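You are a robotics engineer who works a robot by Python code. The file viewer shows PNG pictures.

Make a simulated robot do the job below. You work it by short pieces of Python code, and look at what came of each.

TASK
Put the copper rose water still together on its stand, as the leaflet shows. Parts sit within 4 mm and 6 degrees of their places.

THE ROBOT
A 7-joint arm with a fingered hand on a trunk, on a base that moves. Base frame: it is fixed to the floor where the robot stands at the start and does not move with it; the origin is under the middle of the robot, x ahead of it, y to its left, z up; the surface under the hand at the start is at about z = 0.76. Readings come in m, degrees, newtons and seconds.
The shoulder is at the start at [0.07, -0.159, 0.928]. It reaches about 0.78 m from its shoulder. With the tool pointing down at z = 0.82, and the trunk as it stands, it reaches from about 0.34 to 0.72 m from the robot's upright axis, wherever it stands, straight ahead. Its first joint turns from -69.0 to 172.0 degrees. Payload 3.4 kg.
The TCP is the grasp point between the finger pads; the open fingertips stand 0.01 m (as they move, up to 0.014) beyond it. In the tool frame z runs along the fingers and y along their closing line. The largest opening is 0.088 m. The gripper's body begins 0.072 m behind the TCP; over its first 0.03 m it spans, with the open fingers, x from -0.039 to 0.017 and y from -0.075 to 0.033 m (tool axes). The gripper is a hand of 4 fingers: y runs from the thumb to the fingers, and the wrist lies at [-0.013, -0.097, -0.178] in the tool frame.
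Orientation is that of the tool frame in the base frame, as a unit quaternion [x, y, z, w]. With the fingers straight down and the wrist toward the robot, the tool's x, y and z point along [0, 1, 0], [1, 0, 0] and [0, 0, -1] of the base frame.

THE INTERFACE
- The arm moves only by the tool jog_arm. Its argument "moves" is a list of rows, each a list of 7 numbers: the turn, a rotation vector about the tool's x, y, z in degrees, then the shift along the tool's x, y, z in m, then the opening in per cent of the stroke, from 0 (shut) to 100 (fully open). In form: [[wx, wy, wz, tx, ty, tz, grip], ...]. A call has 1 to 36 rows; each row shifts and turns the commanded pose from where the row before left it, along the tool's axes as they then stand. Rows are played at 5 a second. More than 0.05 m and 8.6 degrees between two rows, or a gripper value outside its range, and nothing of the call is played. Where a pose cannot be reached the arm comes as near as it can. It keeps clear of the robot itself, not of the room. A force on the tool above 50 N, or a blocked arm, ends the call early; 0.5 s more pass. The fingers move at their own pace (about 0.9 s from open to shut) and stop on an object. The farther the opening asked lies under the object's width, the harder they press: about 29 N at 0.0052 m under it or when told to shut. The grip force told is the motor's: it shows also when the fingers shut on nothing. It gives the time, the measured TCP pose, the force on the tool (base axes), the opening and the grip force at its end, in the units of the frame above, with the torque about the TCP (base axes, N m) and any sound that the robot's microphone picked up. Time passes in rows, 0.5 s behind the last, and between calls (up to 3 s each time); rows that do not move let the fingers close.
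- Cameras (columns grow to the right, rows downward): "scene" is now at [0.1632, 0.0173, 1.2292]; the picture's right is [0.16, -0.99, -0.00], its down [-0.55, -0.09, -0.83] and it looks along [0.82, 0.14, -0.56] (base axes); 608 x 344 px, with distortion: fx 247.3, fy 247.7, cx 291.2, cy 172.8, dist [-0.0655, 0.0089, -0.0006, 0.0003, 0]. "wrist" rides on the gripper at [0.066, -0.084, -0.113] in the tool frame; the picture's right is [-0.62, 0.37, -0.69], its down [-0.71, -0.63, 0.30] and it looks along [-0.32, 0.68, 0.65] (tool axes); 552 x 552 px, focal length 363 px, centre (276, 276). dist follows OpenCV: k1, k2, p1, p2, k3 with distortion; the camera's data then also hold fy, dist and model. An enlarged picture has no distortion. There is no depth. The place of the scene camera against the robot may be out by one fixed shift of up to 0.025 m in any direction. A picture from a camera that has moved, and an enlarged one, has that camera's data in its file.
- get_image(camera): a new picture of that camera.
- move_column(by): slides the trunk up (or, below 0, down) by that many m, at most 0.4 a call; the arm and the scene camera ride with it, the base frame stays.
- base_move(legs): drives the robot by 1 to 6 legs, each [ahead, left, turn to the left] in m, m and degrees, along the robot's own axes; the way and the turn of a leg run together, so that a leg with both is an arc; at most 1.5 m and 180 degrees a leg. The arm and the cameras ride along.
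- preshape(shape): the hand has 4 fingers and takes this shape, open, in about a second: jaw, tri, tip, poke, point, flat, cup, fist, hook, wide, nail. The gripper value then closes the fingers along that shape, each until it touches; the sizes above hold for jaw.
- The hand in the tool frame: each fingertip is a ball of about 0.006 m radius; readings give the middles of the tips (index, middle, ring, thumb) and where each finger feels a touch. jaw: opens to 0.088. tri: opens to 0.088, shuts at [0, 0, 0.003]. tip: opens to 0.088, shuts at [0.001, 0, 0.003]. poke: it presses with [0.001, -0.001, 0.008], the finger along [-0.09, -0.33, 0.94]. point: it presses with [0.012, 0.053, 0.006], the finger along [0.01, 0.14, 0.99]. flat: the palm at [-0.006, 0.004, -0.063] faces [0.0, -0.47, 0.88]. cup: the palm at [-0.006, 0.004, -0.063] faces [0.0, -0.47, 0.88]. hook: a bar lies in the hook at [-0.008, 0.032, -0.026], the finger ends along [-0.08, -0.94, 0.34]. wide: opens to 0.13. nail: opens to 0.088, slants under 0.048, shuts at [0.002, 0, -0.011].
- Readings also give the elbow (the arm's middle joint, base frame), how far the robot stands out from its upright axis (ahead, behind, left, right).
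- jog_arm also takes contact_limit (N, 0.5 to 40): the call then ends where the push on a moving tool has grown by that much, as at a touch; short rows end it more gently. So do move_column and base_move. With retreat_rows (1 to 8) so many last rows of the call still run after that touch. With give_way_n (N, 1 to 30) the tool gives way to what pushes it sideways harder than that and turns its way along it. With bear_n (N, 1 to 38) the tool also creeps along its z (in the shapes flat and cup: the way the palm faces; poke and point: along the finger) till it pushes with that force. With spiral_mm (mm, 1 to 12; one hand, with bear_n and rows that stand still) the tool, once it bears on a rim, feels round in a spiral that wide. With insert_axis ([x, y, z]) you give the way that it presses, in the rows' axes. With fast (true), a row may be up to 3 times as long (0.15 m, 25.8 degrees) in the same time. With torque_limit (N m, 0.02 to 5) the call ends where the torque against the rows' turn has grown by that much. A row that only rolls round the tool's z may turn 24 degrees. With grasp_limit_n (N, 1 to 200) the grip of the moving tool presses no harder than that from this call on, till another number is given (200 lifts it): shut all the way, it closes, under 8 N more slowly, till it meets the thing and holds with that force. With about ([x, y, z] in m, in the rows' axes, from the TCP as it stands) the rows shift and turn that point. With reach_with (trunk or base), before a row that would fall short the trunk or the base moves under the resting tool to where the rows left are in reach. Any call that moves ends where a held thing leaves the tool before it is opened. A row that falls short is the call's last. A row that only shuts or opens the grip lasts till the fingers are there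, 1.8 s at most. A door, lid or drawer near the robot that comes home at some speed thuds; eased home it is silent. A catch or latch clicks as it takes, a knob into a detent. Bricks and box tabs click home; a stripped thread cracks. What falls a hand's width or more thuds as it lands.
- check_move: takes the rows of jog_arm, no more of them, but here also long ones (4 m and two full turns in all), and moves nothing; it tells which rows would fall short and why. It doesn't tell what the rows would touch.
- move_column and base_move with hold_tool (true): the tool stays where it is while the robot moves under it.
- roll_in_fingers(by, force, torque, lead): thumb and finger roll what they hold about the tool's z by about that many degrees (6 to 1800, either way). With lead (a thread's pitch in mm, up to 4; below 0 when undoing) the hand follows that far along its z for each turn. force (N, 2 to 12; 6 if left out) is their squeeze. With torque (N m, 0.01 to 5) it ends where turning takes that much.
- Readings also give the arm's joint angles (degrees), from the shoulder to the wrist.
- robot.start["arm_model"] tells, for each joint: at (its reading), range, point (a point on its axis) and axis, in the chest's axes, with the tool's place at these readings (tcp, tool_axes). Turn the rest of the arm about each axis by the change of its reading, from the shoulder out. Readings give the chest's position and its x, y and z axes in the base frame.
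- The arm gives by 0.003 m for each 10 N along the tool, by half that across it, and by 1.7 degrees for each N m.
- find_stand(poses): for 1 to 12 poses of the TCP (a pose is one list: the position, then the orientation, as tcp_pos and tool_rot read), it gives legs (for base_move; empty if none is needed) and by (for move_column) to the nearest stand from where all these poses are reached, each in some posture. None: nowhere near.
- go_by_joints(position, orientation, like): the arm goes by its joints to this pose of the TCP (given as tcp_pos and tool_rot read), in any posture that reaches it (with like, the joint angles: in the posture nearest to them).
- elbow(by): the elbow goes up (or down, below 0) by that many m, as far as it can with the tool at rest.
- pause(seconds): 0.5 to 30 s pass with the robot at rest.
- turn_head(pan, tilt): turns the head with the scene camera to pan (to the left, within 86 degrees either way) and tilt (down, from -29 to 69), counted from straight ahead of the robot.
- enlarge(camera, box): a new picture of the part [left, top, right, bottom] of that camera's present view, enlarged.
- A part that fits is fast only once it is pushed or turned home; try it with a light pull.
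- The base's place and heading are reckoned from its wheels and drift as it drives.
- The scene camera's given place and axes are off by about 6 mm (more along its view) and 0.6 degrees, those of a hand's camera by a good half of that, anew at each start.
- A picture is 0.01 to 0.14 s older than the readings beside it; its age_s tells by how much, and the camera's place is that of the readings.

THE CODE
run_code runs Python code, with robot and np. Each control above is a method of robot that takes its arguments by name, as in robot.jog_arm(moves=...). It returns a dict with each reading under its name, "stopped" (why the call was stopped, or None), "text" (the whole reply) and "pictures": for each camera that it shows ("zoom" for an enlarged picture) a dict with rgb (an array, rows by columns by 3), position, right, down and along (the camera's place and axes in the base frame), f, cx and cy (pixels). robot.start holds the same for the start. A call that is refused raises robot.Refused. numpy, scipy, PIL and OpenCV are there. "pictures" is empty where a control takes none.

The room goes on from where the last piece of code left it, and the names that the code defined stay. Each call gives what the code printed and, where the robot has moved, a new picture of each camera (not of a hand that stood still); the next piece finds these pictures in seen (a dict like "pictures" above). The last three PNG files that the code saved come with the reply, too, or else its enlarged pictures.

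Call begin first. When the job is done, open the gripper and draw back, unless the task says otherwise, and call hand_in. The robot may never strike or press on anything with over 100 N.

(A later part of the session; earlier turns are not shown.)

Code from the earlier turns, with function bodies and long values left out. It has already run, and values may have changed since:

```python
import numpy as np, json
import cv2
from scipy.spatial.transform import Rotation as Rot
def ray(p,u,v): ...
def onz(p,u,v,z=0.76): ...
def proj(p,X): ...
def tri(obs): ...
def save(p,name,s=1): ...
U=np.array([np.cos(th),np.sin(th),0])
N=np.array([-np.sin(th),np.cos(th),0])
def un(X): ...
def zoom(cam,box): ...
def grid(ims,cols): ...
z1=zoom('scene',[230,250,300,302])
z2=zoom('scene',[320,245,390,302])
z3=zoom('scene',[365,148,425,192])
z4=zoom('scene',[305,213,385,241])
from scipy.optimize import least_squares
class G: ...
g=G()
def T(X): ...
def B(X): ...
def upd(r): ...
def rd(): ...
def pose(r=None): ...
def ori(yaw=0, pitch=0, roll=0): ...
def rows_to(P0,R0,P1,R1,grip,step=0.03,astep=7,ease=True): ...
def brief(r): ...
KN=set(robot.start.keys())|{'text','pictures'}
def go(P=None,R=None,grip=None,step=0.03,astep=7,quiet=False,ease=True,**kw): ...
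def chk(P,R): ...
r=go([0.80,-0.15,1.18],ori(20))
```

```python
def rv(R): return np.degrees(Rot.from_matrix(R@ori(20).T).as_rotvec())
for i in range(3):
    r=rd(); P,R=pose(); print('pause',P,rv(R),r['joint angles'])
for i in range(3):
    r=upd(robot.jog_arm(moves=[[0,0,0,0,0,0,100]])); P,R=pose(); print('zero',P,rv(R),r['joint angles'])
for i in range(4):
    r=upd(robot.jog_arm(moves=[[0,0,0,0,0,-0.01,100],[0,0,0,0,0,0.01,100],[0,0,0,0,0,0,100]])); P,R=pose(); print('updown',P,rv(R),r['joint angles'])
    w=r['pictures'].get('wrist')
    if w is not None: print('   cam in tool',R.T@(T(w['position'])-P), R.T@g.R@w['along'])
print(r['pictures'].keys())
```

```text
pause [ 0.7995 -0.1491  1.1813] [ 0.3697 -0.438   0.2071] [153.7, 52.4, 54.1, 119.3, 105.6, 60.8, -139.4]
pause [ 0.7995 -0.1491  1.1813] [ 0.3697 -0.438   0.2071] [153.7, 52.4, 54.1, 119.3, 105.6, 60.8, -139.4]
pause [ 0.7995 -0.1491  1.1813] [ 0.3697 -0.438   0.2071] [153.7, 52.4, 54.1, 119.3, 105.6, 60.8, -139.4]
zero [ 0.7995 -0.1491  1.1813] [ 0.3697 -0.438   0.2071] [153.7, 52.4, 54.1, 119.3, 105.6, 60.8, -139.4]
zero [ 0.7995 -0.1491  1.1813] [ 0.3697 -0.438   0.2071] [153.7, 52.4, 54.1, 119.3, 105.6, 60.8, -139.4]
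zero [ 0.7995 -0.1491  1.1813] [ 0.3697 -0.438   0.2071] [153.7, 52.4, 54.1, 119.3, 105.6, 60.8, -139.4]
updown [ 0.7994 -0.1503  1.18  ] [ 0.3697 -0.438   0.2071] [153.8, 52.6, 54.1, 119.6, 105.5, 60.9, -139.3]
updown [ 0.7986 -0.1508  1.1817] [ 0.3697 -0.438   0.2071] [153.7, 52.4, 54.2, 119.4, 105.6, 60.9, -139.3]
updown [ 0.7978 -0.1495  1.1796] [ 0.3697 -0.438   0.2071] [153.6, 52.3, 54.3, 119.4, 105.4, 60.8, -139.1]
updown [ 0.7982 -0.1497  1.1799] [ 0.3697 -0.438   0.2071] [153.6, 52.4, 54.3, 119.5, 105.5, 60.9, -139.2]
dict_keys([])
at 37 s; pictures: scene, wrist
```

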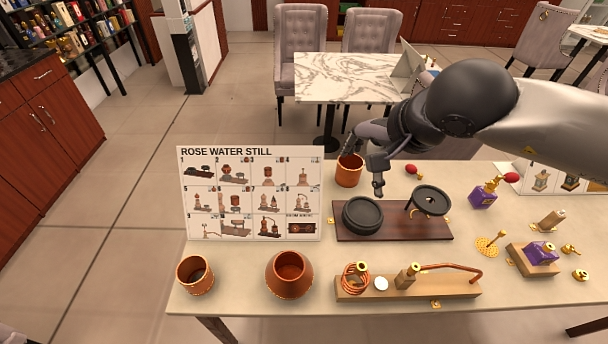

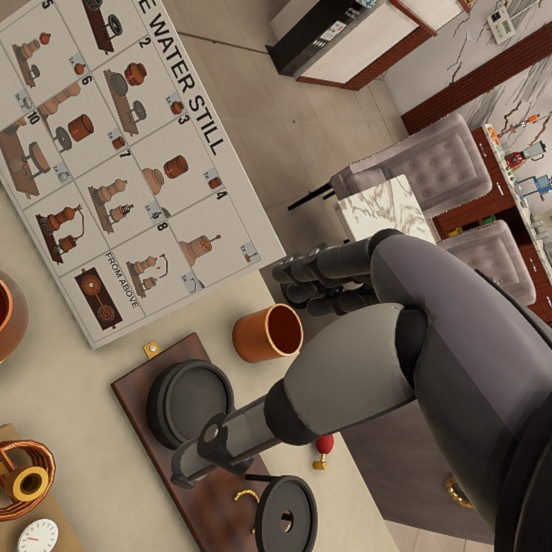

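```python
g.cmd=(np.array([0.7987,-0.1499,1.1805]),Rot.from_rotvec(np.radians([0.15,-0.15,0.1])).as_matrix()@ori(20))
g.errs=[]
def sync(): g.cmd=pose(); g.errs=[]
def go(P=None,R=None,grip=None,step=0.03,astep=7,quiet=False,ease=True,hold=0,**kw):
    P0,R0=g.cmd; P=P0 if P is None else np.array(P,float); R=R0 if R is None else R
    if grip is not None: g.grip=grip
    rows=rows_to(P0,R0,P,R,g.grip,step,astep,ease)+[[0,0,0,0,0,0,float(g.grip)]]*hold
    for i in range(0,len(rows),36):
        r=upd(robot.jog_arm(moves=rows[i:i+36],**kw))
        if r['stopped']: break
    Pm,Rm=pose(r)
    e=np.r_[(Pm-P)*1000,np.degrees(Rot.from_matrix(Rm@R.T).as_rotvec())]
    if r['stopped'] or 'bear_n' in kw or 'give_way_n' in kw or np.linalg.norm(e[:3])>6 or np.linalg.norm(e[3:])>2.5:
        sync(); print('  resync; err',e.round(1)); 
        if not r['stopped'] and 'bear_n' not in kw: print(r['text'])
    else: g.cmd=(P,R); g.errs.append(e)
    if not quiet or r['stopped']: brief(r); print('     err',e.round(1))
    return r
KN|={"joints allow a turn about the tool's z of"}
def pic(cam):
    r=robot.get_image(camera=cam); p=dict(r['pictures'][cam]); p['cam']=cam; p['rd']={k:v for k,v in g.last.items() if k not in('pictures','text')}; p['cmd']=g.cmd; return p
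w=pic('wrist'); P,R=pose()
CW=R.T@(T(w['position'])-P); RW=R.T@g.R@np.array([w['right'],w['down'],w['along']]).T
print(CW,RW)
s=pic('scene')
for uv in [(177,146),(323,146),(320,240),(187,240)]: print(T(onz(s,*uv)),T(onz(s,*uv,z=1.0)))
L=np.array([0.575,0.07,0.89])
cal=[]
for yaw,pit,rol,dist,px in [(20,0,0,.45,(170,200)),(35,5,15,.45,(200,170)),(10,-5,-18,.47,(150,260)),(0,15,0,.45,(150,230)),(-15,0,10,.46,(230,160)),(-25,0,-10,.48,(130,280))]:
    Rt=ori(yaw,pit,rol); d=RW@np.array([(px[0]-276)/363,(px[1]-276)/363,1]); d/=np.linalg.norm(d)
    Pt=L-Rt@d*dist-Rt@CW
    print(yaw,pit,rol,Pt)
```

```text
[ 0.0643 -0.0856 -0.1122] [[-0.6207 -0.7136 -0.3246]
 [ 0.3683 -0.631   0.6828]
 [-0.6921  0.3043  0.6545]]
[0.1874 0.4308 0.76  ] [0.3649 0.1318 1.    ]
[0.8484 0.4245 0.76  ] [0.7985 0.1276 1.    ]
[ 0.7949 -0.0423  0.76  ] [ 0.7634 -0.1785  1.    ]
[ 0.3729 -0.0428  0.76  ] [ 0.4866 -0.1789  1.    ]
20 0 0 [ 0.711  -0.1082  1.1136]
35 5 15 [ 0.8209 -0.078   1.0318]
10 -5 -18 [ 0.5438 -0.0861  1.1784]
0 15 0 [ 0.6314 -0.1706  1.0835]
-15 0 10 [ 0.5848 -0.2213  1.046 ]
-25 0 -10 [ 0.4884 -0.0544  1.1948]
at 37 s; pictures: none, as the robot has not moved
```

```python
L=np.array([0.584,0.036,0.887])
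cal=[]
specs=[(20,0,0,.47,(170,200)),(32,0,12,.50,(170,190)),(15,-12,5,.45,(200,170)),(10,-5,-18,.47,(150,260)),(0,12,0,.47,(150,230)),(-15,-5,10,.48,(200,180)),(-25,0,-10,.46,(130,280)),(-45,-5,-5,.46,(150,230)),(-35,10,-20,.46,(170,220)),(-60,0,-15,.46,(170,200)),(-10,-20,-10,.42,(170,200)),(0,20,-15,.46,(130,250))]
for yaw,pit,rol,dist,px in specs:
    Rt=ori(yaw,pit,rol); d=RW@np.array([(px[0]-276)/363,(px[1]-276)/363,1]); d/=np.linalg.norm(d)
    Pt=L-Rt@d*dist-Rt@CW
    Pt[2]=max(Pt[2],1.09); Pt[1]=max(Pt[1],-0.17); Pt[0]=max(Pt[0],0.50)
    P0,R0=g.cmd; rows=rows_to(P0,R0,Pt,Rt,100)
    c=robot.check_move(moves=rows)
    print(yaw,pit,rol,Pt,c['text'][:150])
    if 'short' in c['text'] and 'no row' not in c['text'].lower(): continue
    r=go(Pt,Rt,quiet=True,hold=2); print('   ',g.errs[-1].round(1) if g.errs else None)
    cal.append(pic('wrist'))
print(len(cal))
if cal: save(grid([p['rgb'] for p in cal],4),'a.png',0.8)
```

```text
20 0 0 [ 0.7246 -0.1546  1.1255] every row is in reach
fingertips at the last pose, as now bent (base frame): [[0.71, 0.056, 1.123], [0.722, 0.065, 1.122], [0.733, 0.072, 1.126], [0.7
    [1.4 0.8 1.3 0.3 0.1 0.2]
32 0 12 [ 0.8266 -0.1114  1.1205] every row is in reach
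fingertips at the last pose, as now bent (base frame): [[0.792, 0.114, 1.12], [0.801, 0.124, 1.116], [0.811, 0.134, 1.116], [0.8
    [-0.4 -0.8  1.   0.3  0.1 -0.3]
15 -12 5 [ 0.7206 -0.1403  1.1167] every row is in reach
fingertips at the last pose, as now bent (base frame): [[0.707, 0.07, 1.105], [0.719, 0.077, 1.103], [0.731, 0.084, 1.104], [0.7
    [ 0.  -0.  -0.5  0.4  0.  -0.3]
10 -5 -18 [ 0.5528 -0.1201  1.1754] every row is in reach
fingertips at the last pose, as now bent (base frame): [[0.543, 0.055, 1.167], [0.555, 0.062, 1.171], [0.566, 0.067, 1.178], [0.
    [ 1.   1.   0.1  0.3  0.2 -0.3]
0 12 0 [ 0.64   -0.17    1.1061] every row is in reach
fingertips at the last pose, as now bent (base frame): [[0.646, 0.03, 1.114], [0.66, 0.034, 1.113], [0.674, 0.036, 1.116], [0.67
    [ 1.   0.7  0.  -0.1 -0.   0.1]
-15 -5 10 [ 0.6146 -0.17    1.1102] every row is in reach
fingertips at the last pose, as now bent (base frame): [[0.634, 0.027, 1.105], [0.648, 0.027, 1.101], [0.662, 0.027, 1.102], [0.
    [ 0.9  2.3 -1.   0.2 -0.1 -0.3]
-25 0 -10 [ 0.5056 -0.0814  1.175 ] would fall short: row 7, 8 (row 7: the arm would meet the robot's body; short by 0.018 m and 2.0 degrees; no clear posture reaches the last pose from 
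-45 -5 -5 [ 0.5    -0.1043  1.1636] would fall short: row 6, 7 (row 6: the arm would meet the robot's body; short by 0.018 m and 4.0 degrees; no clear posture reaches the last pose from 
-35 10 -20 [ 0.5    -0.1461  1.0911] would fall short: row 6, 7, 8 (row 6: the arm can't take that pose from this posture; short by 0.01 m and 3.0 degrees; no clear posture reaches the la
-60 0 -15 [ 0.5    -0.0785  1.1275] would fall short: row 7, 8, 9, 10 (row 7: the arm would meet the robot's body; short by 0.019 m and 6.0 degrees; no clear posture reaches the last pos
-10 -20 -10 [ 0.5951 -0.0782  1.1504] every row is in reach
fingertips at the last pose, as now bent (base frame): [[0.59, 0.107, 1.131], [0.604, 0.11, 1.132], [0.617, 0.112, 1.137], [0.6,
    [ 0.7  1.3 -0.5  0.2 -0.1 -0.2]
0 20 -15 [ 0.5649 -0.17    1.0953] every row is in reach
fingertips at the last pose, as now bent (base frame): [[0.574, 0.011, 1.109], [0.588, 0.015, 1.112], [0.601, 0.015, 1.118], [0.
    [ 2.3  1.3 -0.1  0.2 -0.1 -0.1]
8
at 53 s; pictures: scene, wrist, a.png
```

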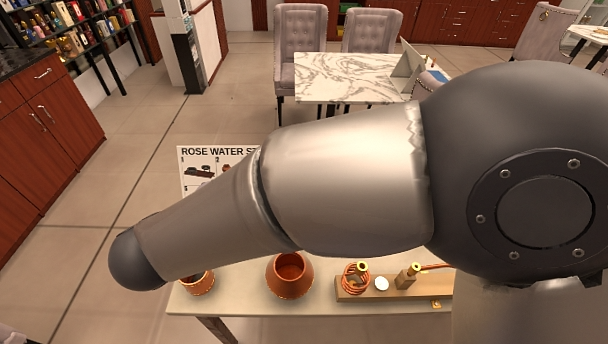

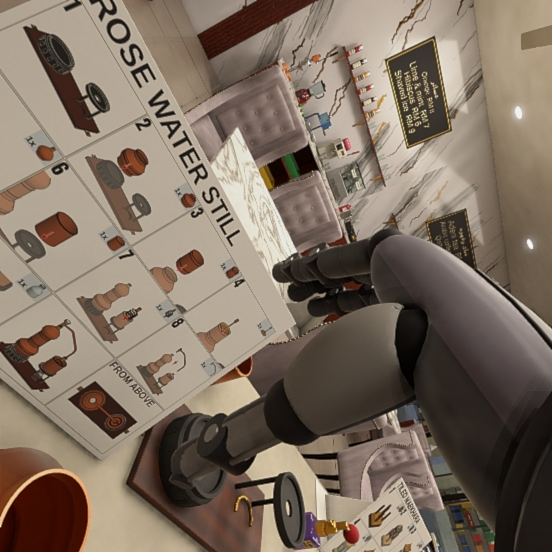

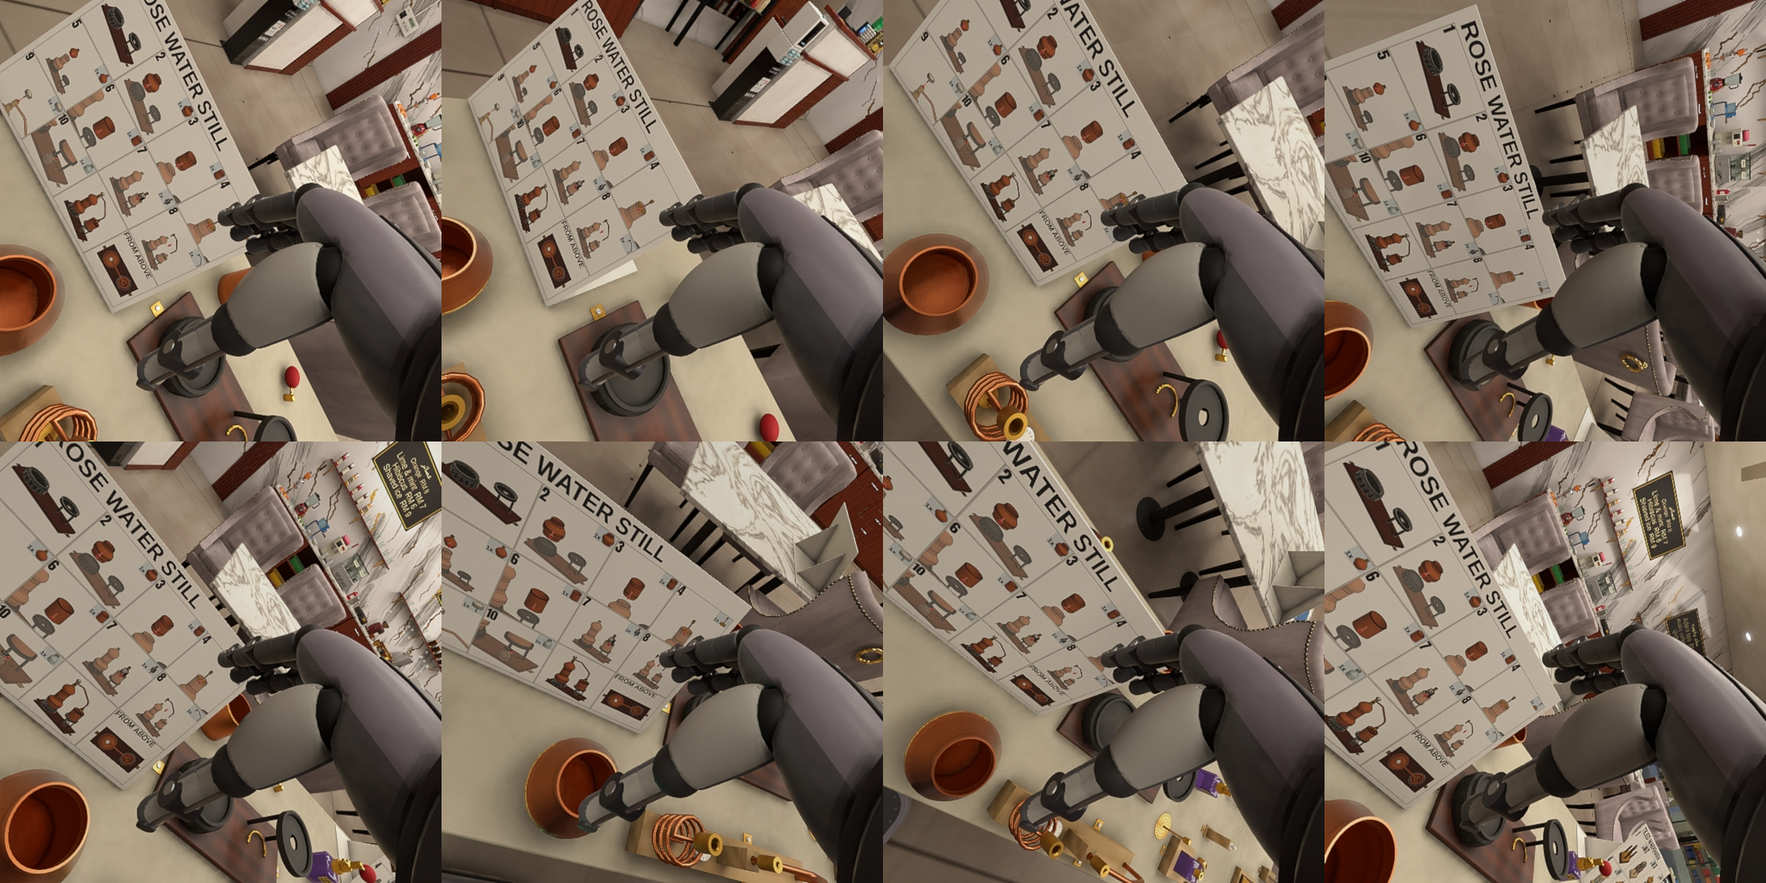

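```python
def ok(Pt,Rt):
    P0,R0=g.cmd; rows=rows_to(P0,R0,np.array(Pt,float),Rt,g.grip,0.05,8.5,False)
    c=robot.check_move(moves=rows[:36]); g.chk=c['text']
    return c['text'].startswith('every row')
specs=[(30,15,-10,.50,(250,120)),(35,20,25,.50,(150,200)),(15,30,30,.50,(150,200)),(-5,10,35,.50,(150,160)),(-15,-10,35,.50,(130,180)),(-25,-25,20,.48,(130,200)),(10,-30,20,.48,(300,130)),(30,-25,0,.48,(280,130)),(35,-10,-20,.48,(250,150))]
for yaw,pit,rol,dist,px in specs:
    Rt=ori(yaw,pit,rol); d=RW@np.array([(px[0]-276)/363,(px[1]-276)/363,1]); d/=np.linalg.norm(d)
    Pt=L-Rt@d*dist-Rt@CW
    Pt[2]=max(Pt[2],1.09); Pt[1]=max(Pt[1],-0.17); Pt[0]=max(Pt[0],0.55)
    o=ok(Pt,Rt); print(yaw,pit,rol,Pt,o)
    if not o: continue
    r=go(Pt,Rt,quiet=True,hold=2); print('   ',g.errs[-1].round(1) if g.errs else None,r['elbow'])
    cal.append(pic('wrist'))
print(len(cal))
save(grid([p['rgb'] for p in cal[8:]],4),'a.png',0.7)
print(ok([1.15,-0.18,1.12],ori(-40)),g.chk)
r=go([1.15,-0.18,1.12],ori(-40)); print(r['text'])
```

```text
30 15 -10 [ 0.8114 -0.17    1.09  ] False
35 20 25 [ 0.9071 -0.0934  1.09  ] True
    [ 0.4 -0.9  0.5 -0.1 -0.1 -0.2] [1.0763, -0.1534, 1.3769]
15 30 30 [ 0.8625 -0.17    1.09  ] True
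    [ 1.5 -0.6 -0.1  0.1 -0.1 -0. ] [1.0616, -0.2123, 1.4188]
-5 10 35 [ 0.7982 -0.17    1.09  ] False
-15 -10 35 [ 0.7743 -0.17    1.09  ] False
-25 -25 20 [ 0.7096 -0.1265  1.172 ] False
10 -30 20 [ 0.6899 -0.17    1.1337] False
30 -25 0 [ 0.7479 -0.1589  1.1378] False
35 -10 -20 [ 0.7366 -0.17    1.1044] False
10
True every row is in reach
fingertips at the last pose, as now bent (base frame): [[1.179, 0.137, 1.119], [1.192, 0.131, 1.118], [1.204, 0.125, 1.121], [1.139, 0.046, 1.119]]
  P [ 1.1501 -0.1815  1.1204] z [ 0.001  0.002 -1.   ] y [0.646 0.764 0.002] F [-0.3 -0.1  0.3] op 0.0876 gf 0.0 stop None {}
     err [ 0.1 -1.5  0.4  0.1 -0.1 -0.2]
t: 62.2
tcp_pos: [1.1608, 0.09, 1.1204]
tool_rot: [0.232, 0.973, 0.001, 0.0]
force: [-0.3, -0.2, 0.3]
ft_torque: [0.04, -0.01, 0.02]
opening: 0.0876
grasp_force: 0.0
shape: jaw
fingertips: [[0.0044, 0.0494, 0.0021], [-0.0092, 0.05, 0.0033], [-0.023, 0.05, 0.0003], [0.0004, -0.05, 0.0013]]
joint angles: [142.4, -12.0, -65.1, 111.3, 76.1, -41.6, -57.8]
elbow: [0.885, -0.1399, 1.3894]
joints allow a turn about the tool's z of: [20.0, -150.0]
trunk travel left (down, up): [-0.799, 0.041]
robot x, y, heading: [0.8196, -0.4127, 103.0]
stands out: [0.463, 0.241, 0.253, 0.509]
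chest position: [0.8198, -0.4124, 1.1766]
chest axes: [[-0.2286, 0.9735, -0.0005], [-0.9735, -0.2286, 0.0012], [0.001, 0.0008, 1.0]]
head pan, tilt: [-0.1, 45.1]
at 62 s; pictures: scene, wrist, a.png
```

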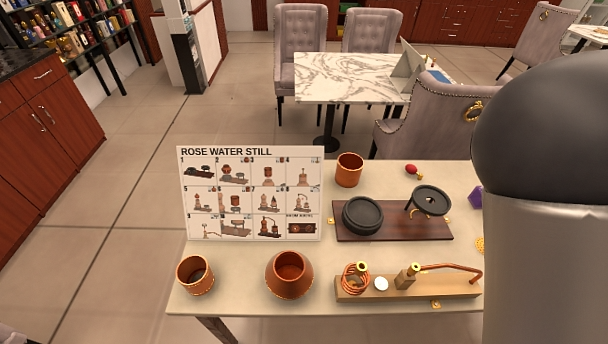

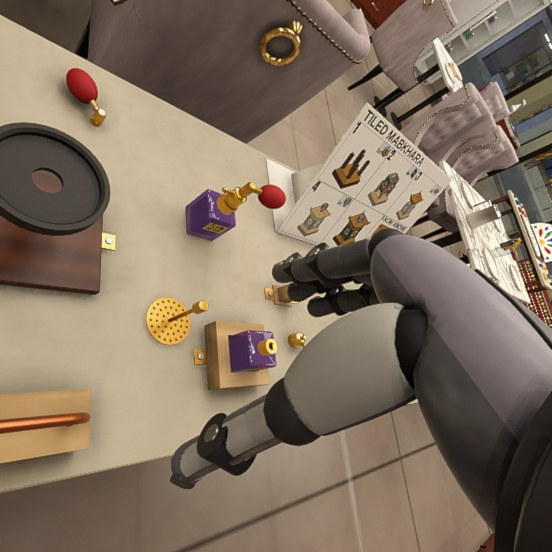

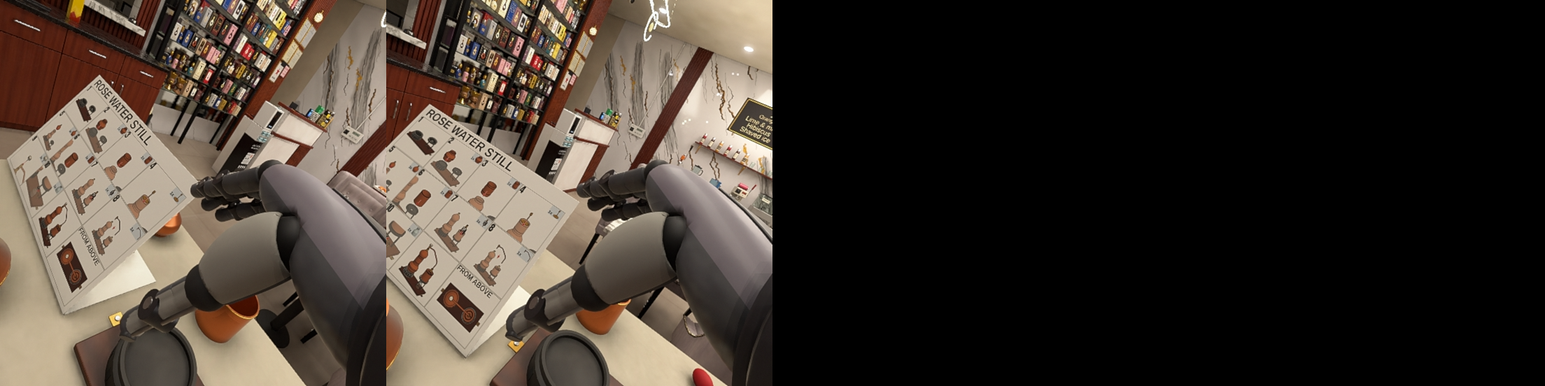

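```python
def head(pan,tilt): return upd(robot.turn_head(pan=pan,tilt=tilt))
def box_for(p,X,pad=4):
    q=proj(p,B(np.atleast_2d(X))); H,W=p['rgb'].shape[:2]
    return [max(0,q[:,0].min()-pad),max(0,q[:,1].min()-pad),min(W,q[:,0].max()+pad),min(H,q[:,1].max()+pad)]
def zoomp(p,box):
    z=dict(zoom(p['cam'],box)); z['cam']=p['cam']; z['rd']=p['rd']; z['cmd']=p['cmd']; z['parent']={k:v for k,v in p.items() if k!='rgb'}; return z
LC=np.array([[0.373,-0.042,0.76],[0.795,-0.042,0.76],[0.795,0.115,1.013],[0.373,0.115,1.013]])
scal=[]
for pan,tilt in [(0,45),(10,45),(-15,50),(-25,40),(30,55),(15,65),(0,28),(-10,62),(40,35)]:
    head(pan,tilt); p=pic('scene'); z=zoomp(p,box_for(p,LC)); scal.append(z)
    print(pan,tilt,g.last['head pan, tilt'],T(p['position']),T(z['position']),z['f'],z['cx'],z['cy'],z['rgb'].shape)
head(-10,50)
save(grid([p['rgb'] for p in scal],3),'a.png',0.8)
```

```text
0 45 [-0.1, 45.1] [ 0.7032 -0.4382  1.458 ] [ 0.7032 -0.4382  1.458 ] 814.2 445.1 106.1 (346, 608, 3)
10 45 [9.9, 45.1] [ 0.6853 -0.4397  1.4581] [ 0.6853 -0.4397  1.4581] 710.7 303.1 118.0 (346, 608, 3)
-15 50 [-15.0, 50.0] [ 0.728  -0.4478  1.4494] [ 0.728  -0.4478  1.4494] 620.2 565.3 148.0 (346, 608, 3)
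-25 40 [-25.0, 40.0] [ 0.7488 -0.4429  1.4673] [ 0.7488 -0.4429  1.4673] 488.6 605.7 1.4 (346, 608, 3)
30 55 [30.0, 55.0] [ 0.6581 -0.4634  1.4413] [ 0.6581 -0.4634  1.4413] 539.2 131.5 225.7 (346, 608, 3)
15 65 [14.9, 65.0] [ 0.6839 -0.47    1.4271] [ 0.6839 -0.47    1.4271] 595.2 247.7 388.2 (346, 608, 3)
0 28 [-0.1, 28.0] [ 0.7033 -0.4228  1.4913] [ 0.7033 -0.4228  1.4913] 707.9 430.0 -158.7 (346, 608, 3)
-10 62 [-10.0, 62.1] [ 0.7166 -0.4638  1.4309] [ 0.7166 -0.4638  1.4309] 626.6 531.2 334.2 (346, 608, 3)
40 35 [40.1, 35.0] [ 0.63   -0.4543  1.4772] [ 0.63   -0.4543  1.4772] 479.0 57.9 -14.1 (346, 608, 3)
at 76 s; pictures: scene, wrist, a.png
```

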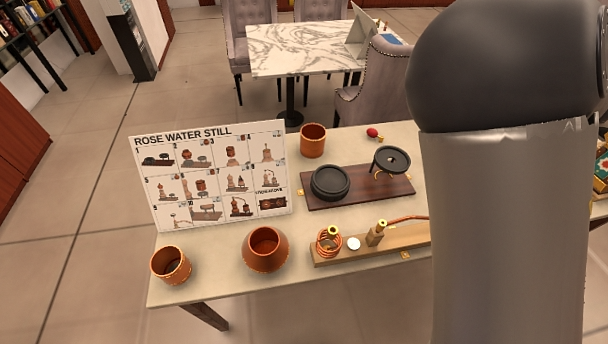

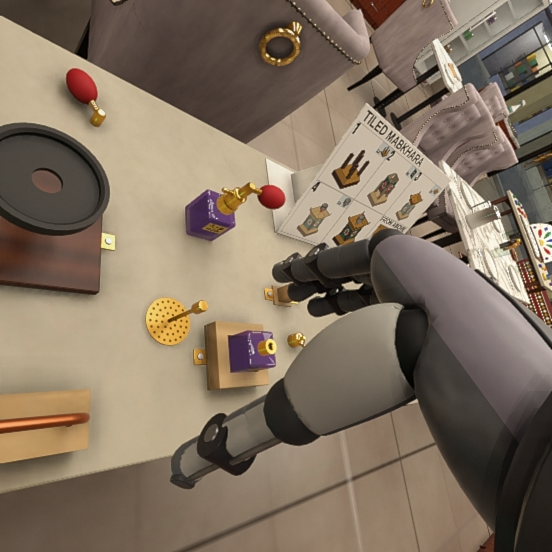

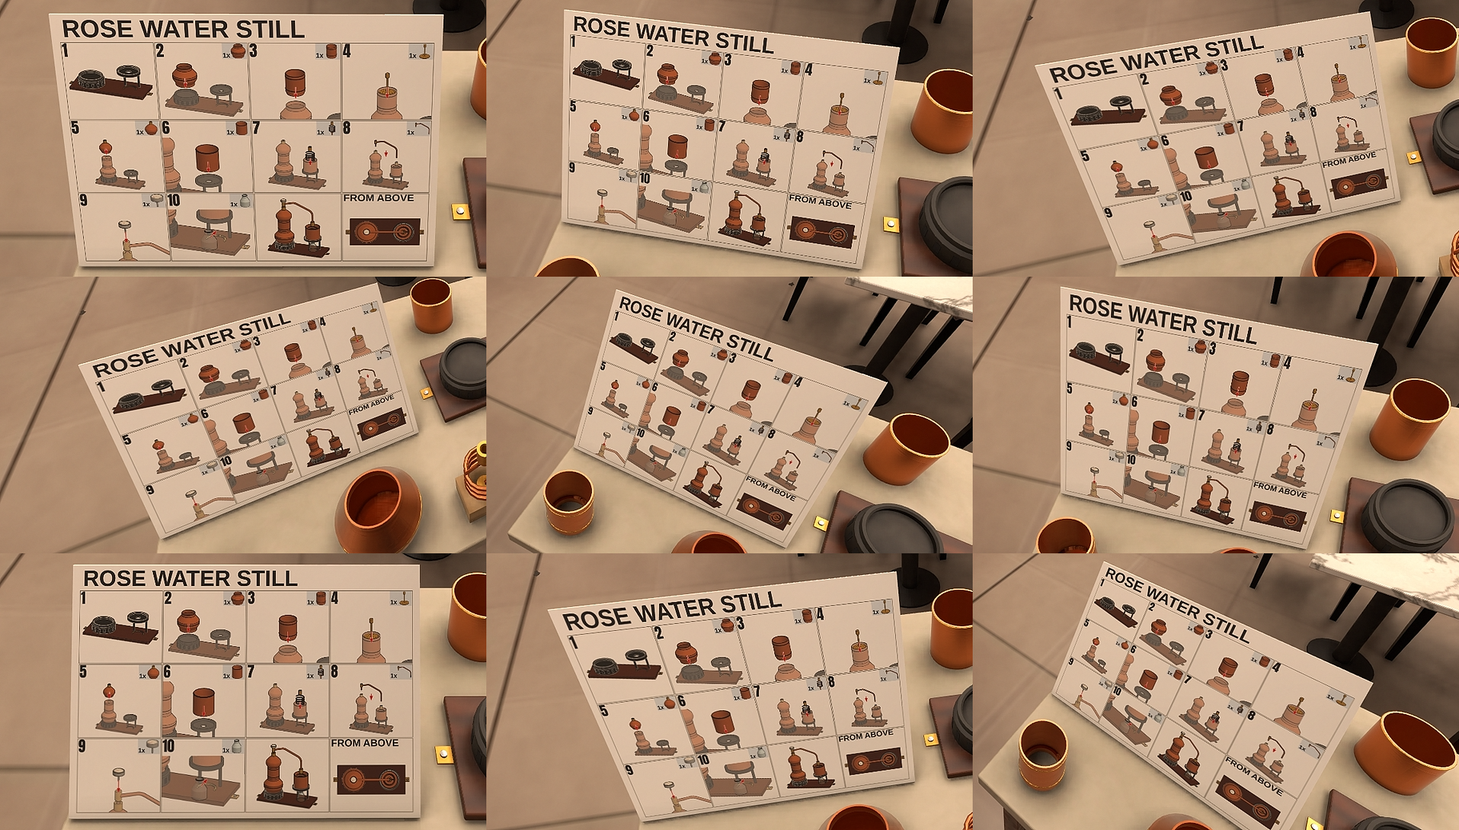

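```python
def camR(p): return np.array([p['right'],p['down'],p['along']]).T
for p in cal:
    P,R=pose(p['rd']); Pc,Rc=p['cmd']
    print(R.T@(T(p['position'])-P), np.degrees(Rot.from_matrix((R.T@g.R@camR(p))@RW.T).as_rotvec()).round(2), '|',Rc.T@(T(p['position'])-Pc),np.degrees(Rot.from_matrix((Rc.T@g.R@camR(p))@RW.T).as_rotvec()).round(2))
SC=1600. # px per m of the flat leaflet picture
def gray(p): return cv2.cvtColor(np.asarray(p['rgb']).astype(np.uint8),cv2.COLOR_RGB2GRAY).astype(np.float32)
O=LC[3]; ex=np.array([1,0,0.]); ey=(LC[0]-LC[3])/np.linalg.norm(LC[0]-LC[3])
def Hfrom(p,O=O,ex=ex,ey=ey):
    src=np.array([[0,0],[.42,0],[.42,.297],[0,.297]])
    q=proj(p,B(O+src[:,:1]*ex+src[:,1:]*ey))-0.5
    return cv2.getPerspectiveTransform((src*SC).astype(np.float32),q.astype(np.float32))
SZ=(int(.42*SC),int(.297*SC))
def flat(p,H): return cv2.warpPerspective(gray(p),H,SZ,flags=cv2.INTER_CUBIC|cv2.WARP_INVERSE_MAP,borderValue=0)
REF=flat(scal[0],Hfrom(scal[0]))
REFb=cv2.GaussianBlur(REF,(0,0),1.2)
pts=cv2.goodFeaturesToTrack(REFb[20:-20,20:-20],140,0.03,22)[:,0].astype(int)+20
def match(p,H,srch=30,hw=16,thr=0.8):
    F=cv2.GaussianBlur(flat(p,H),(0,0),1.0); Fp=np.pad(F,60); out=[]
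    for k,(x,y) in enumerate(pts):
        t=REFb[y-hw:y+hw+1,x-hw:x+hw+1]; wv=Fp[y+60-hw-srch:y+60+hw+srch+1,x+60-hw-srch:x+60+hw+srch+1]
        m=cv2.matchTemplate(wv,t,cv2.TM_CCOEFF_NORMED); j,i=np.unravel_index(m.argmax(),m.shape)
        if m[j,i]<thr or not(0<i<m.shape[1]-1 and 0<j<m.shape[0]-1): continue
        dx=0.5*(m[j,i-1]-m[j,i+1])/(m[j,i-1]-2*m[j,i]+m[j,i+1]); dy=0.5*(m[j-1,i]-m[j+1,i])/(m[j-1,i]-2*m[j,i]+m[j+1,i])
        out.append([k,x+i-srch+dx,y+j-srch+dy])
    out=np.array(out); 
    q=cv2.perspectiveTransform(out[None,:,1:],H)[0]
    return out[:,0].astype(int),q
def corr(p,H=None):
    H=Hfrom(p) if H is None else H
    for srch,thr,tol in [(38,0.7,2.5),(5,0.82,0.8),(4,0.85,0.7)]:
        k,q=match(p,H,srch,thr=thr); H,inl=cv2.findHomography(pts[k].astype(float),q,cv2.RANSAC,tol); inl=inl[:,0]>0
    e=cv2.perspectiveTransform(pts[k][None].astype(float),H)[0]-q
    p['k']=k[inl]; p['q']=q[inl]+0.5
    return inl.sum(),np.sqrt((e[inl]**2).mean()).round(2)
print([corr(p) for p in cal+scal])
```

```text
[ 0.0649 -0.0843 -0.1108] [ 0.07 -0.14  0.13] | [ 0.063  -0.085  -0.1116] [-0.29 -0.13 -0.07]
[ 0.0631 -0.0829 -0.1128] [ 0.04 -0.06 -0.19] | [ 0.0644 -0.0839 -0.1129] [-0.36 -0.15 -0.02]
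[ 0.063  -0.0837 -0.1127] [ 0.12 -0.08 -0.12] | [ 0.0633 -0.0842 -0.1116] [-0.34 -0.1   0.14]
[ 0.0644 -0.0834 -0.1105] [-0.03 -0.09 -0.06] | [ 0.0634 -0.0827 -0.1101] [-0.3   0.07  0.32]
[ 0.0639 -0.084  -0.1122] [-0.12  0.08  0.02] | [ 0.0628 -0.0832 -0.1122] [-0.03  0.08 -0.09]
[ 0.0634 -0.0836 -0.1118] [ 0.06  0.08 -0.21] | [ 0.0635 -0.0814 -0.1106] [-0.21  0.02  0.04]
[ 0.0648 -0.0832 -0.1117] [ 0.13 -0.05 -0.1 ] | [ 0.0646 -0.0816 -0.1114] [ 0.01 -0.02  0.17]
[ 0.0658 -0.0845 -0.112 ] [ 0.03 -0.12  0.03] | [ 0.0641 -0.0836 -0.1105] [-0.18 -0.22  0.2 ]
[ 0.0645 -0.0849 -0.1135] [-0.07 -0.    0.  ] | [ 0.0656 -0.0853 -0.1141] [-0.03 -0.14  0.21]
[ 0.0648 -0.0848 -0.1137] [-0.05 -0.03 -0.06] | [ 0.0639 -0.0859 -0.1145] [-0.12 -0.13 -0.13]
[(np.int64(131), np.float64(0.12)), (np.int64(137), np.float64(0.11)), (np.int64(119), np.float64(0.12)), (np.int64(135), np.float64(0.12)), (np.int64(111), np.float64(0.11)), (np.int64(118), np.float64(0.12)), (np.int64(109), np.float64(0.13)), (np.int64(105), np.float64(0.11)), (np.int64(140), np.float64(0.1)), (np.int64(120), np.float64(0.1)), (np.int64(140), np.float64(0.01)), (np.int64(140), np.float64(0.05)), (np.int64(140), np.float64(0.04)), (np.int64(140), np.float64(0.03)), (np.int64(140), np.float64(0.04)), (np.int64(140), np.float64(0.04)), (np.int64(140), np.float64(0.05)), (np.int64(140), np.float64(0.04)), (np.int64(139), np.float64(0.03))]
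at 76 s; pictures: none, as the robot has not moved
```

```python
def chestR(p): return np.array(p['rd']['chest axes']).T
def cam_model(p,m):  # returns true position, rotation in base frame
    Rc=camR(p); u_,_,vt=np.linalg.svd(Rc); Rc=u_@vt
    Pc=np.array(p['position'],float)
    if p['cam']=='wrist': return Pc+Rc@m[0:3], Rc@Rot.from_rotvec(m[3:6]).as_matrix()
    return Pc+Rc@m[6:9]+chestR(p)@m[12:15], Rc@Rot.from_rotvec(m[9:12]).as_matrix()
def lpts(l,k):
    s=pts[k]/SC; w=1+l[9]*s[:,0]+l[10]*s[:,1]; s=s/w[:,None]
    return l[0:3]+s[:,:1]*l[3:6]+s[:,1:]*l[6:9]
def pj(p,Pc,Rc,X):
    c=(X-Pc)@Rc; return np.c_[p['cx']+p['f']*c[:,0]/c[:,2],p['cy']+p.get('fy',p['f'])*c[:,1]/c[:,2]]
allp=cal+scal
def res(x):
    l=x[:11];m=x[11:26];out=[m[0:3]/0.003,m[3:6]/0.005,m[6:9]/0.005,m[9:12]/0.008,m[12:15]/0.015]
    for i,p in enumerate(allp):
        d=x[26+6*i:32+6*i]; Pc,Rc=cam_model(p,m); Pc=Pc+d[:3]; Rc=Rc@Rot.from_rotvec(d[3:]).as_matrix()
        out.append(((pj(p,Pc,Rc,B(lpts(l,p['k'])))-p['q'])/0.3).ravel())
        out+= [d[:3]/0.0007,d[3:]/np.radians(0.1)]
    return np.concatenate(out)
x0=np.r_[O,ex,ey,0,0,np.zeros(15+6*len(allp))]
sol=least_squares(res,x0,x_scale=0.001); x=sol.x
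sd=np.sqrt(np.diag(np.linalg.inv(sol.jac.T@sol.jac)))
print('cost',sol.cost,len(sol.fun)); print('leaf',x[:11],sd[:11])
m=x[11:26]
print('wrist dP mm',m[:3]*1e3,sd[11:14]*1e3,'dR',np.degrees(m[3:6]),np.degrees(sd[14:17]))
print('scene dP mm',m[6:9]*1e3,sd[17:20]*1e3,'dR',np.degrees(m[9:12]),np.degrees(sd[20:23]),'shift',m[12:]*1e3,sd[23:26]*1e3)
D=x[26:].reshape(-1,6); print(np.c_[D[:,:3]*1e3,np.degrees(D[:,3:])].round(2))
g.m=m.copy(); g.leaf=x[:11].copy()
```

```text
cost 217.054338696031 5097
leaf [ 0.3623  0.1056  1.0231  0.9787  0.0003  0.0054 -0.0091 -0.4923 -0.8509
 -0.001  -0.0443] [0.0013 0.0009 0.0009 0.0035 0.0014 0.001  0.0009 0.002  0.0031 0.0012
 0.0013]
wrist dP mm [ 1.0586 -2.1034 -4.1717] [0.8968 0.7418 1.5349] dR [ 0.2543  0.4447 -0.317 ] [0.0781 0.0649 0.0606]
scene dP mm [-0.585  -1.6821 -2.11  ] [0.8696 1.0456 1.2588] dR [ 0.023   0.2509 -0.237 ] [0.0692 0.0771 0.0634] shift [ 2.1456 19.6446 -0.291 ] [2.1604 1.4075 2.6226]
[[-0.43  0.2  -0.01  0.05 -0.06  0.01]
 [ 0.52 -0.88 -0.56 -0.01  0.04  0.05]
 [-0.81  0.1  -0.22 -0.    0.01  0.07]
 [-0.16 -0.41  0.35  0.04 -0.04 -0.1 ]
 [ 0.16  0.14 -0.32 -0.02 -0.02 -0.06]
 [-0.01  0.02  1.41  0.02  0.06  0.  ]
 [ 0.29  0.73  0.06  0.01  0.05  0.05]
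 [ 0.49 -0.02 -0.08  0.08  0.03 -0.02]
 [-0.16  0.08 -0.7  -0.01 -0.02 -0.03]
 [ 0.15  0.07  0.08 -0.11 -0.   -0.  ]
 [-0.17 -0.07  0.11 -0.    0.01  0.01]
 [ 0.07  0.03 -0.02 -0.    0.   -0.  ]
 [-0.09 -0.17 -0.08  0.01  0.    0.02]
 [-0.19 -0.06  0.1  -0.   -0.    0.04]
 [ 0.13  0.17 -0.02 -0.    0.   -0.04]
 [ 0.16  0.21 -0.29  0.02  0.01 -0.03]
 [-0.07  0.05  0.22 -0.02  0.    0.02]
 [-0.05 -0.07 -0.34  0.02  0.    0.01]
 [ 0.18 -0.11  0.34 -0.01 -0.01 -0.03]]
at 76 s; pictures: none, as the robot has not moved
```

```python
def fix(p):
    Pc,Rc=cam_model(p,g.m); q=dict(p); q['P']=T(Pc); q['Rm']=g.R@Rc
    q['position']=q['P']; q['right'],q['down'],q['along']=q['Rm'].T; q['raw']={k:v for k,v in p.items() if k!='rgb'}; return q
def snap(cam): return fix(pic(cam))
def zsnap(cam,X,pad=6,p=None):
    p=p or snap(cam); q=proj(p,np.atleast_2d(X)); H,W=p['rgb'].shape[:2]
    box=[max(0,q[:,0].min()-pad),max(0,q[:,1].min()-pad),min(W,q[:,0].max()+pad),min(H,q[:,1].max()+pad)]
    return zbox(p,box)
def zbox(p,box):
    z=dict(zoom(p['cam'],box)); z['cam']=p['cam']; z['rd']=p['rd']; z['cmd']=p['cmd']
    q=fix(z)
    for k in ('P','Rm','position','right','down','along'): q[k]=p[k]
    return q
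def bb(c,r,z0,z1): return np.array([[c[0]+a*r,c[1]+b*r,z] for a in(-1,1) for b in(-1,1) for z in (z0,z1)])
s=snap('scene')
for n,uv in dict(col=(173,272),pot=(266,256),burner=(330,187),bucket=(312,150),cornerL=(146,309)).items(): print(n,onz(s,*uv,0.76))
w=snap('wrist'); P,R=pose(); print(proj(w,P+np.array(g.last['fingertips'])@R.T))
r=upd(robot.elbow(by=-0.25)); print(r['text'])
```

```text
col [ 0.4183 -0.1713  0.76  ]
pot [ 0.6796 -0.1677  0.76  ]
burner [0.9277 0.0383 0.76  ]
bucket [0.9077 0.2266 0.76  ]
cornerL [ 0.3578 -0.2583  0.76  ]
[[284.9808 270.3299]
 [299.2223 288.7947]
 [318.4849 305.2737]
 [189.5763 462.129 ]]
t: 77.6
tcp_pos: [1.1603, 0.0898, 1.1208]
tool_rot: [0.231, 0.973, 0.001, 0.001]
force: [-0.1, -0.9, -0.9]
ft_torque: [0.01, -0.02, -0.03]
opening: 0.0876
grasp_force: 0.0
shape: jaw
fingertips: [[0.0044, 0.0494, 0.0021], [-0.0092, 0.05, 0.0033], [-0.023, 0.05, 0.0003], [0.0004, -0.05, 0.0013]]
joint angles: [83.8, -8.1, -121.7, 109.9, 117.7, -99.3, -49.7]
elbow: [0.8773, -0.0423, 1.1496]
trunk travel left (down, up): [-0.799, 0.041]
robot x, y, heading: [0.8196, -0.4127, 103.0]
stands out: [0.463, 0.241, 0.253, 0.508]
chest position: [0.8192, -0.4132, 1.161]
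chest axes: [[-0.2286, 0.9735, -0.0005], [-0.9735, -0.2286, 0.0009], [0.0008, 0.0007, 1.0]]
head pan, tilt: [-10.1, 50.1]
at 78 s; pictures: scene, wrist
```

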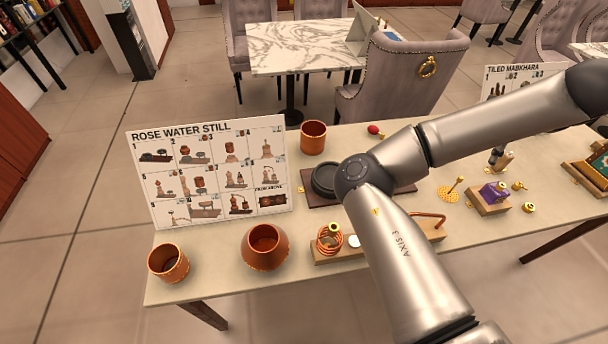

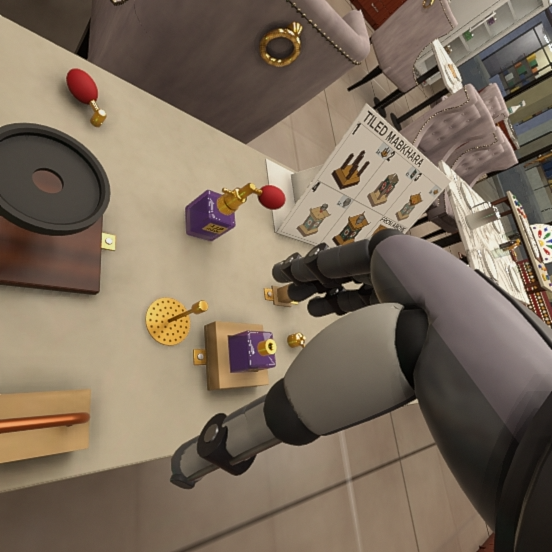

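```python
r=upd(robot.elbow(by=0.24)); print(r['joint angles'],r['elbow'])
J0=[140,45,46,98,105,57,-127]
def gj(P,R,like=None):
    kw={} if like is None else dict(like=[float(a) for a in like])
    r=upd(robot.go_by_joints(position=[float(a) for a in B(np.array(P,float))],orientation=[float(a) for a in Rot.from_matrix(g.R.T@R).as_quat()],**kw))
    Pm,Rm=pose(r)
    if not r['stopped'] and np.linalg.norm(Pm-P)<0.004: g.cmd=(np.array(P,float),R); g.errs=[]
    else: sync()
    brief(r); print('  ',r['joint angles'],T(np.array(r['elbow'])),r['chest position']); return r
r=gj([1.12,-0.15,1.16],ori(0),J0)
```

```text
[146.9, -11.0, -63.1, 109.8, 68.6, -39.9, -53.0] [0.8924, -0.1563, 1.3875]
  P [ 1.1188 -0.1501  1.1609] z [ 0.     0.002 -1.   ] y [0.009 1.    0.002] F [ 0.5 -0.7 -1. ] op 0.0876 gf 0.0 stop None {}
   [166.1, 88.2, 45.9, 96.4, 90.4, 84.8, -172.0] [ 1.1386 -0.4984  1.1818] [0.8219, -0.4122, 1.1602]
at 84 s; pictures: scene, wrist
```

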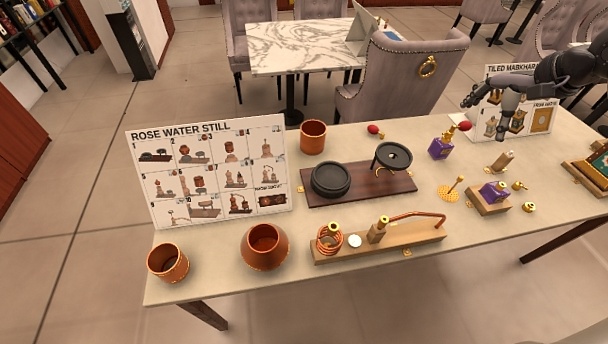

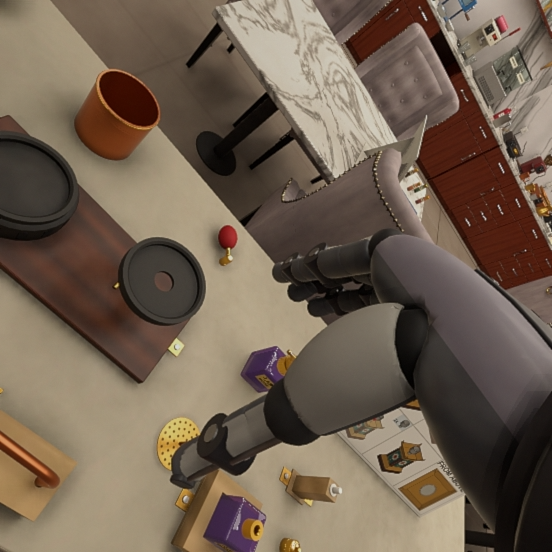

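```python
objs=dict(col=((0.418,-0.171),0.045,0.76,0.86),pot=((0.68,-0.168),0.07,0.76,0.87),burner=((0.928,0.04),0.075,0.76,0.83),ring=((1.12,0.04),0.065,0.76,0.90),bucket=((0.908,0.227),0.05,0.76,0.87),
 coil=((0.86,-0.19),0.04,0.78,0.92),pipeL=((1.0,-0.19),0.04,0.78,0.92),pipeR=((1.16,-0.19),0.06,0.78,0.92),thermo=((0.94,-0.19),0.03,0.78,0.82),sieve=((1.31,-0.06),0.04,0.76,0.86))
s=snap('scene')
for n,uv,z in [('coil',(331,245),.79),('thermo',(355,241),.805),('pipeL',(377,238),.79),('pipeR',(437,227),.79),('sieve',(449,192),.76),('ring',(393,156),.89)]:
    X=onz(s,*uv,z); print(n,X); o=objs[n]; objs[n]=((X[0],X[1]),)+o[1:]
V={k:[] for k in objs}
def survey(names):
    s=snap('scene')
    for k in names: V[k].append(zsnap('scene',bb(*objs[k]),2,s))
    return s
s_hi=survey(objs)
save(grid([V[k][-1]['rgb'] for k in objs],3),'a.png')
r=go([1.12,-0.15,1.16],ori(-25)); print(r['joint angles'])
r=upd(robot.move_column(by=-0.25,hold_tool=True)); brief(r); print(r['joint angles'],T(np.array(r['elbow'])),r['chest position']); 
head(-10,38)
s_lo=survey(objs)
save(grid([V[k][-1]['rgb'] for k in objs],3),'b.png')
```

```text
coil [ 0.8609 -0.1875  0.79  ]
thermo [ 0.9248 -0.1945  0.805 ]
pipeL [ 0.9945 -0.1916  0.79  ]
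pipeR [ 1.1846 -0.1934  0.79  ]
sieve [ 1.322  -0.0685  0.76  ]
ring [1.1051 0.0153 0.89  ]
  P [ 1.1184 -0.1503  1.1594] z [ 0.001  0.002 -1.   ] y [0.428 0.904 0.002] F [-0.2  0.   0.4] op 0.0876 gf 0.0 stop None {}
     err [-1.6 -0.3 -0.6  0.1 -0.  -0.3]
[158.6, 85.6, 52.8, 102.2, 77.6, 90.6, -143.5]
  P [ 1.119  -0.1509  1.1601] z [-0.004  0.001 -1.   ] y [ 0.426  0.905 -0.   ] F [ 0.3 -0.1  0.2] op 0.0876 gf 0.1 stop None {}
[156.3, 39.7, 61.4, 34.7, 94.6, 103.1, -171.7] [ 1.0203 -0.4181  1.1153] [0.8187, -0.413, 0.9061]
at 91 s; pictures: scene, wrist, a.png, b.png
```

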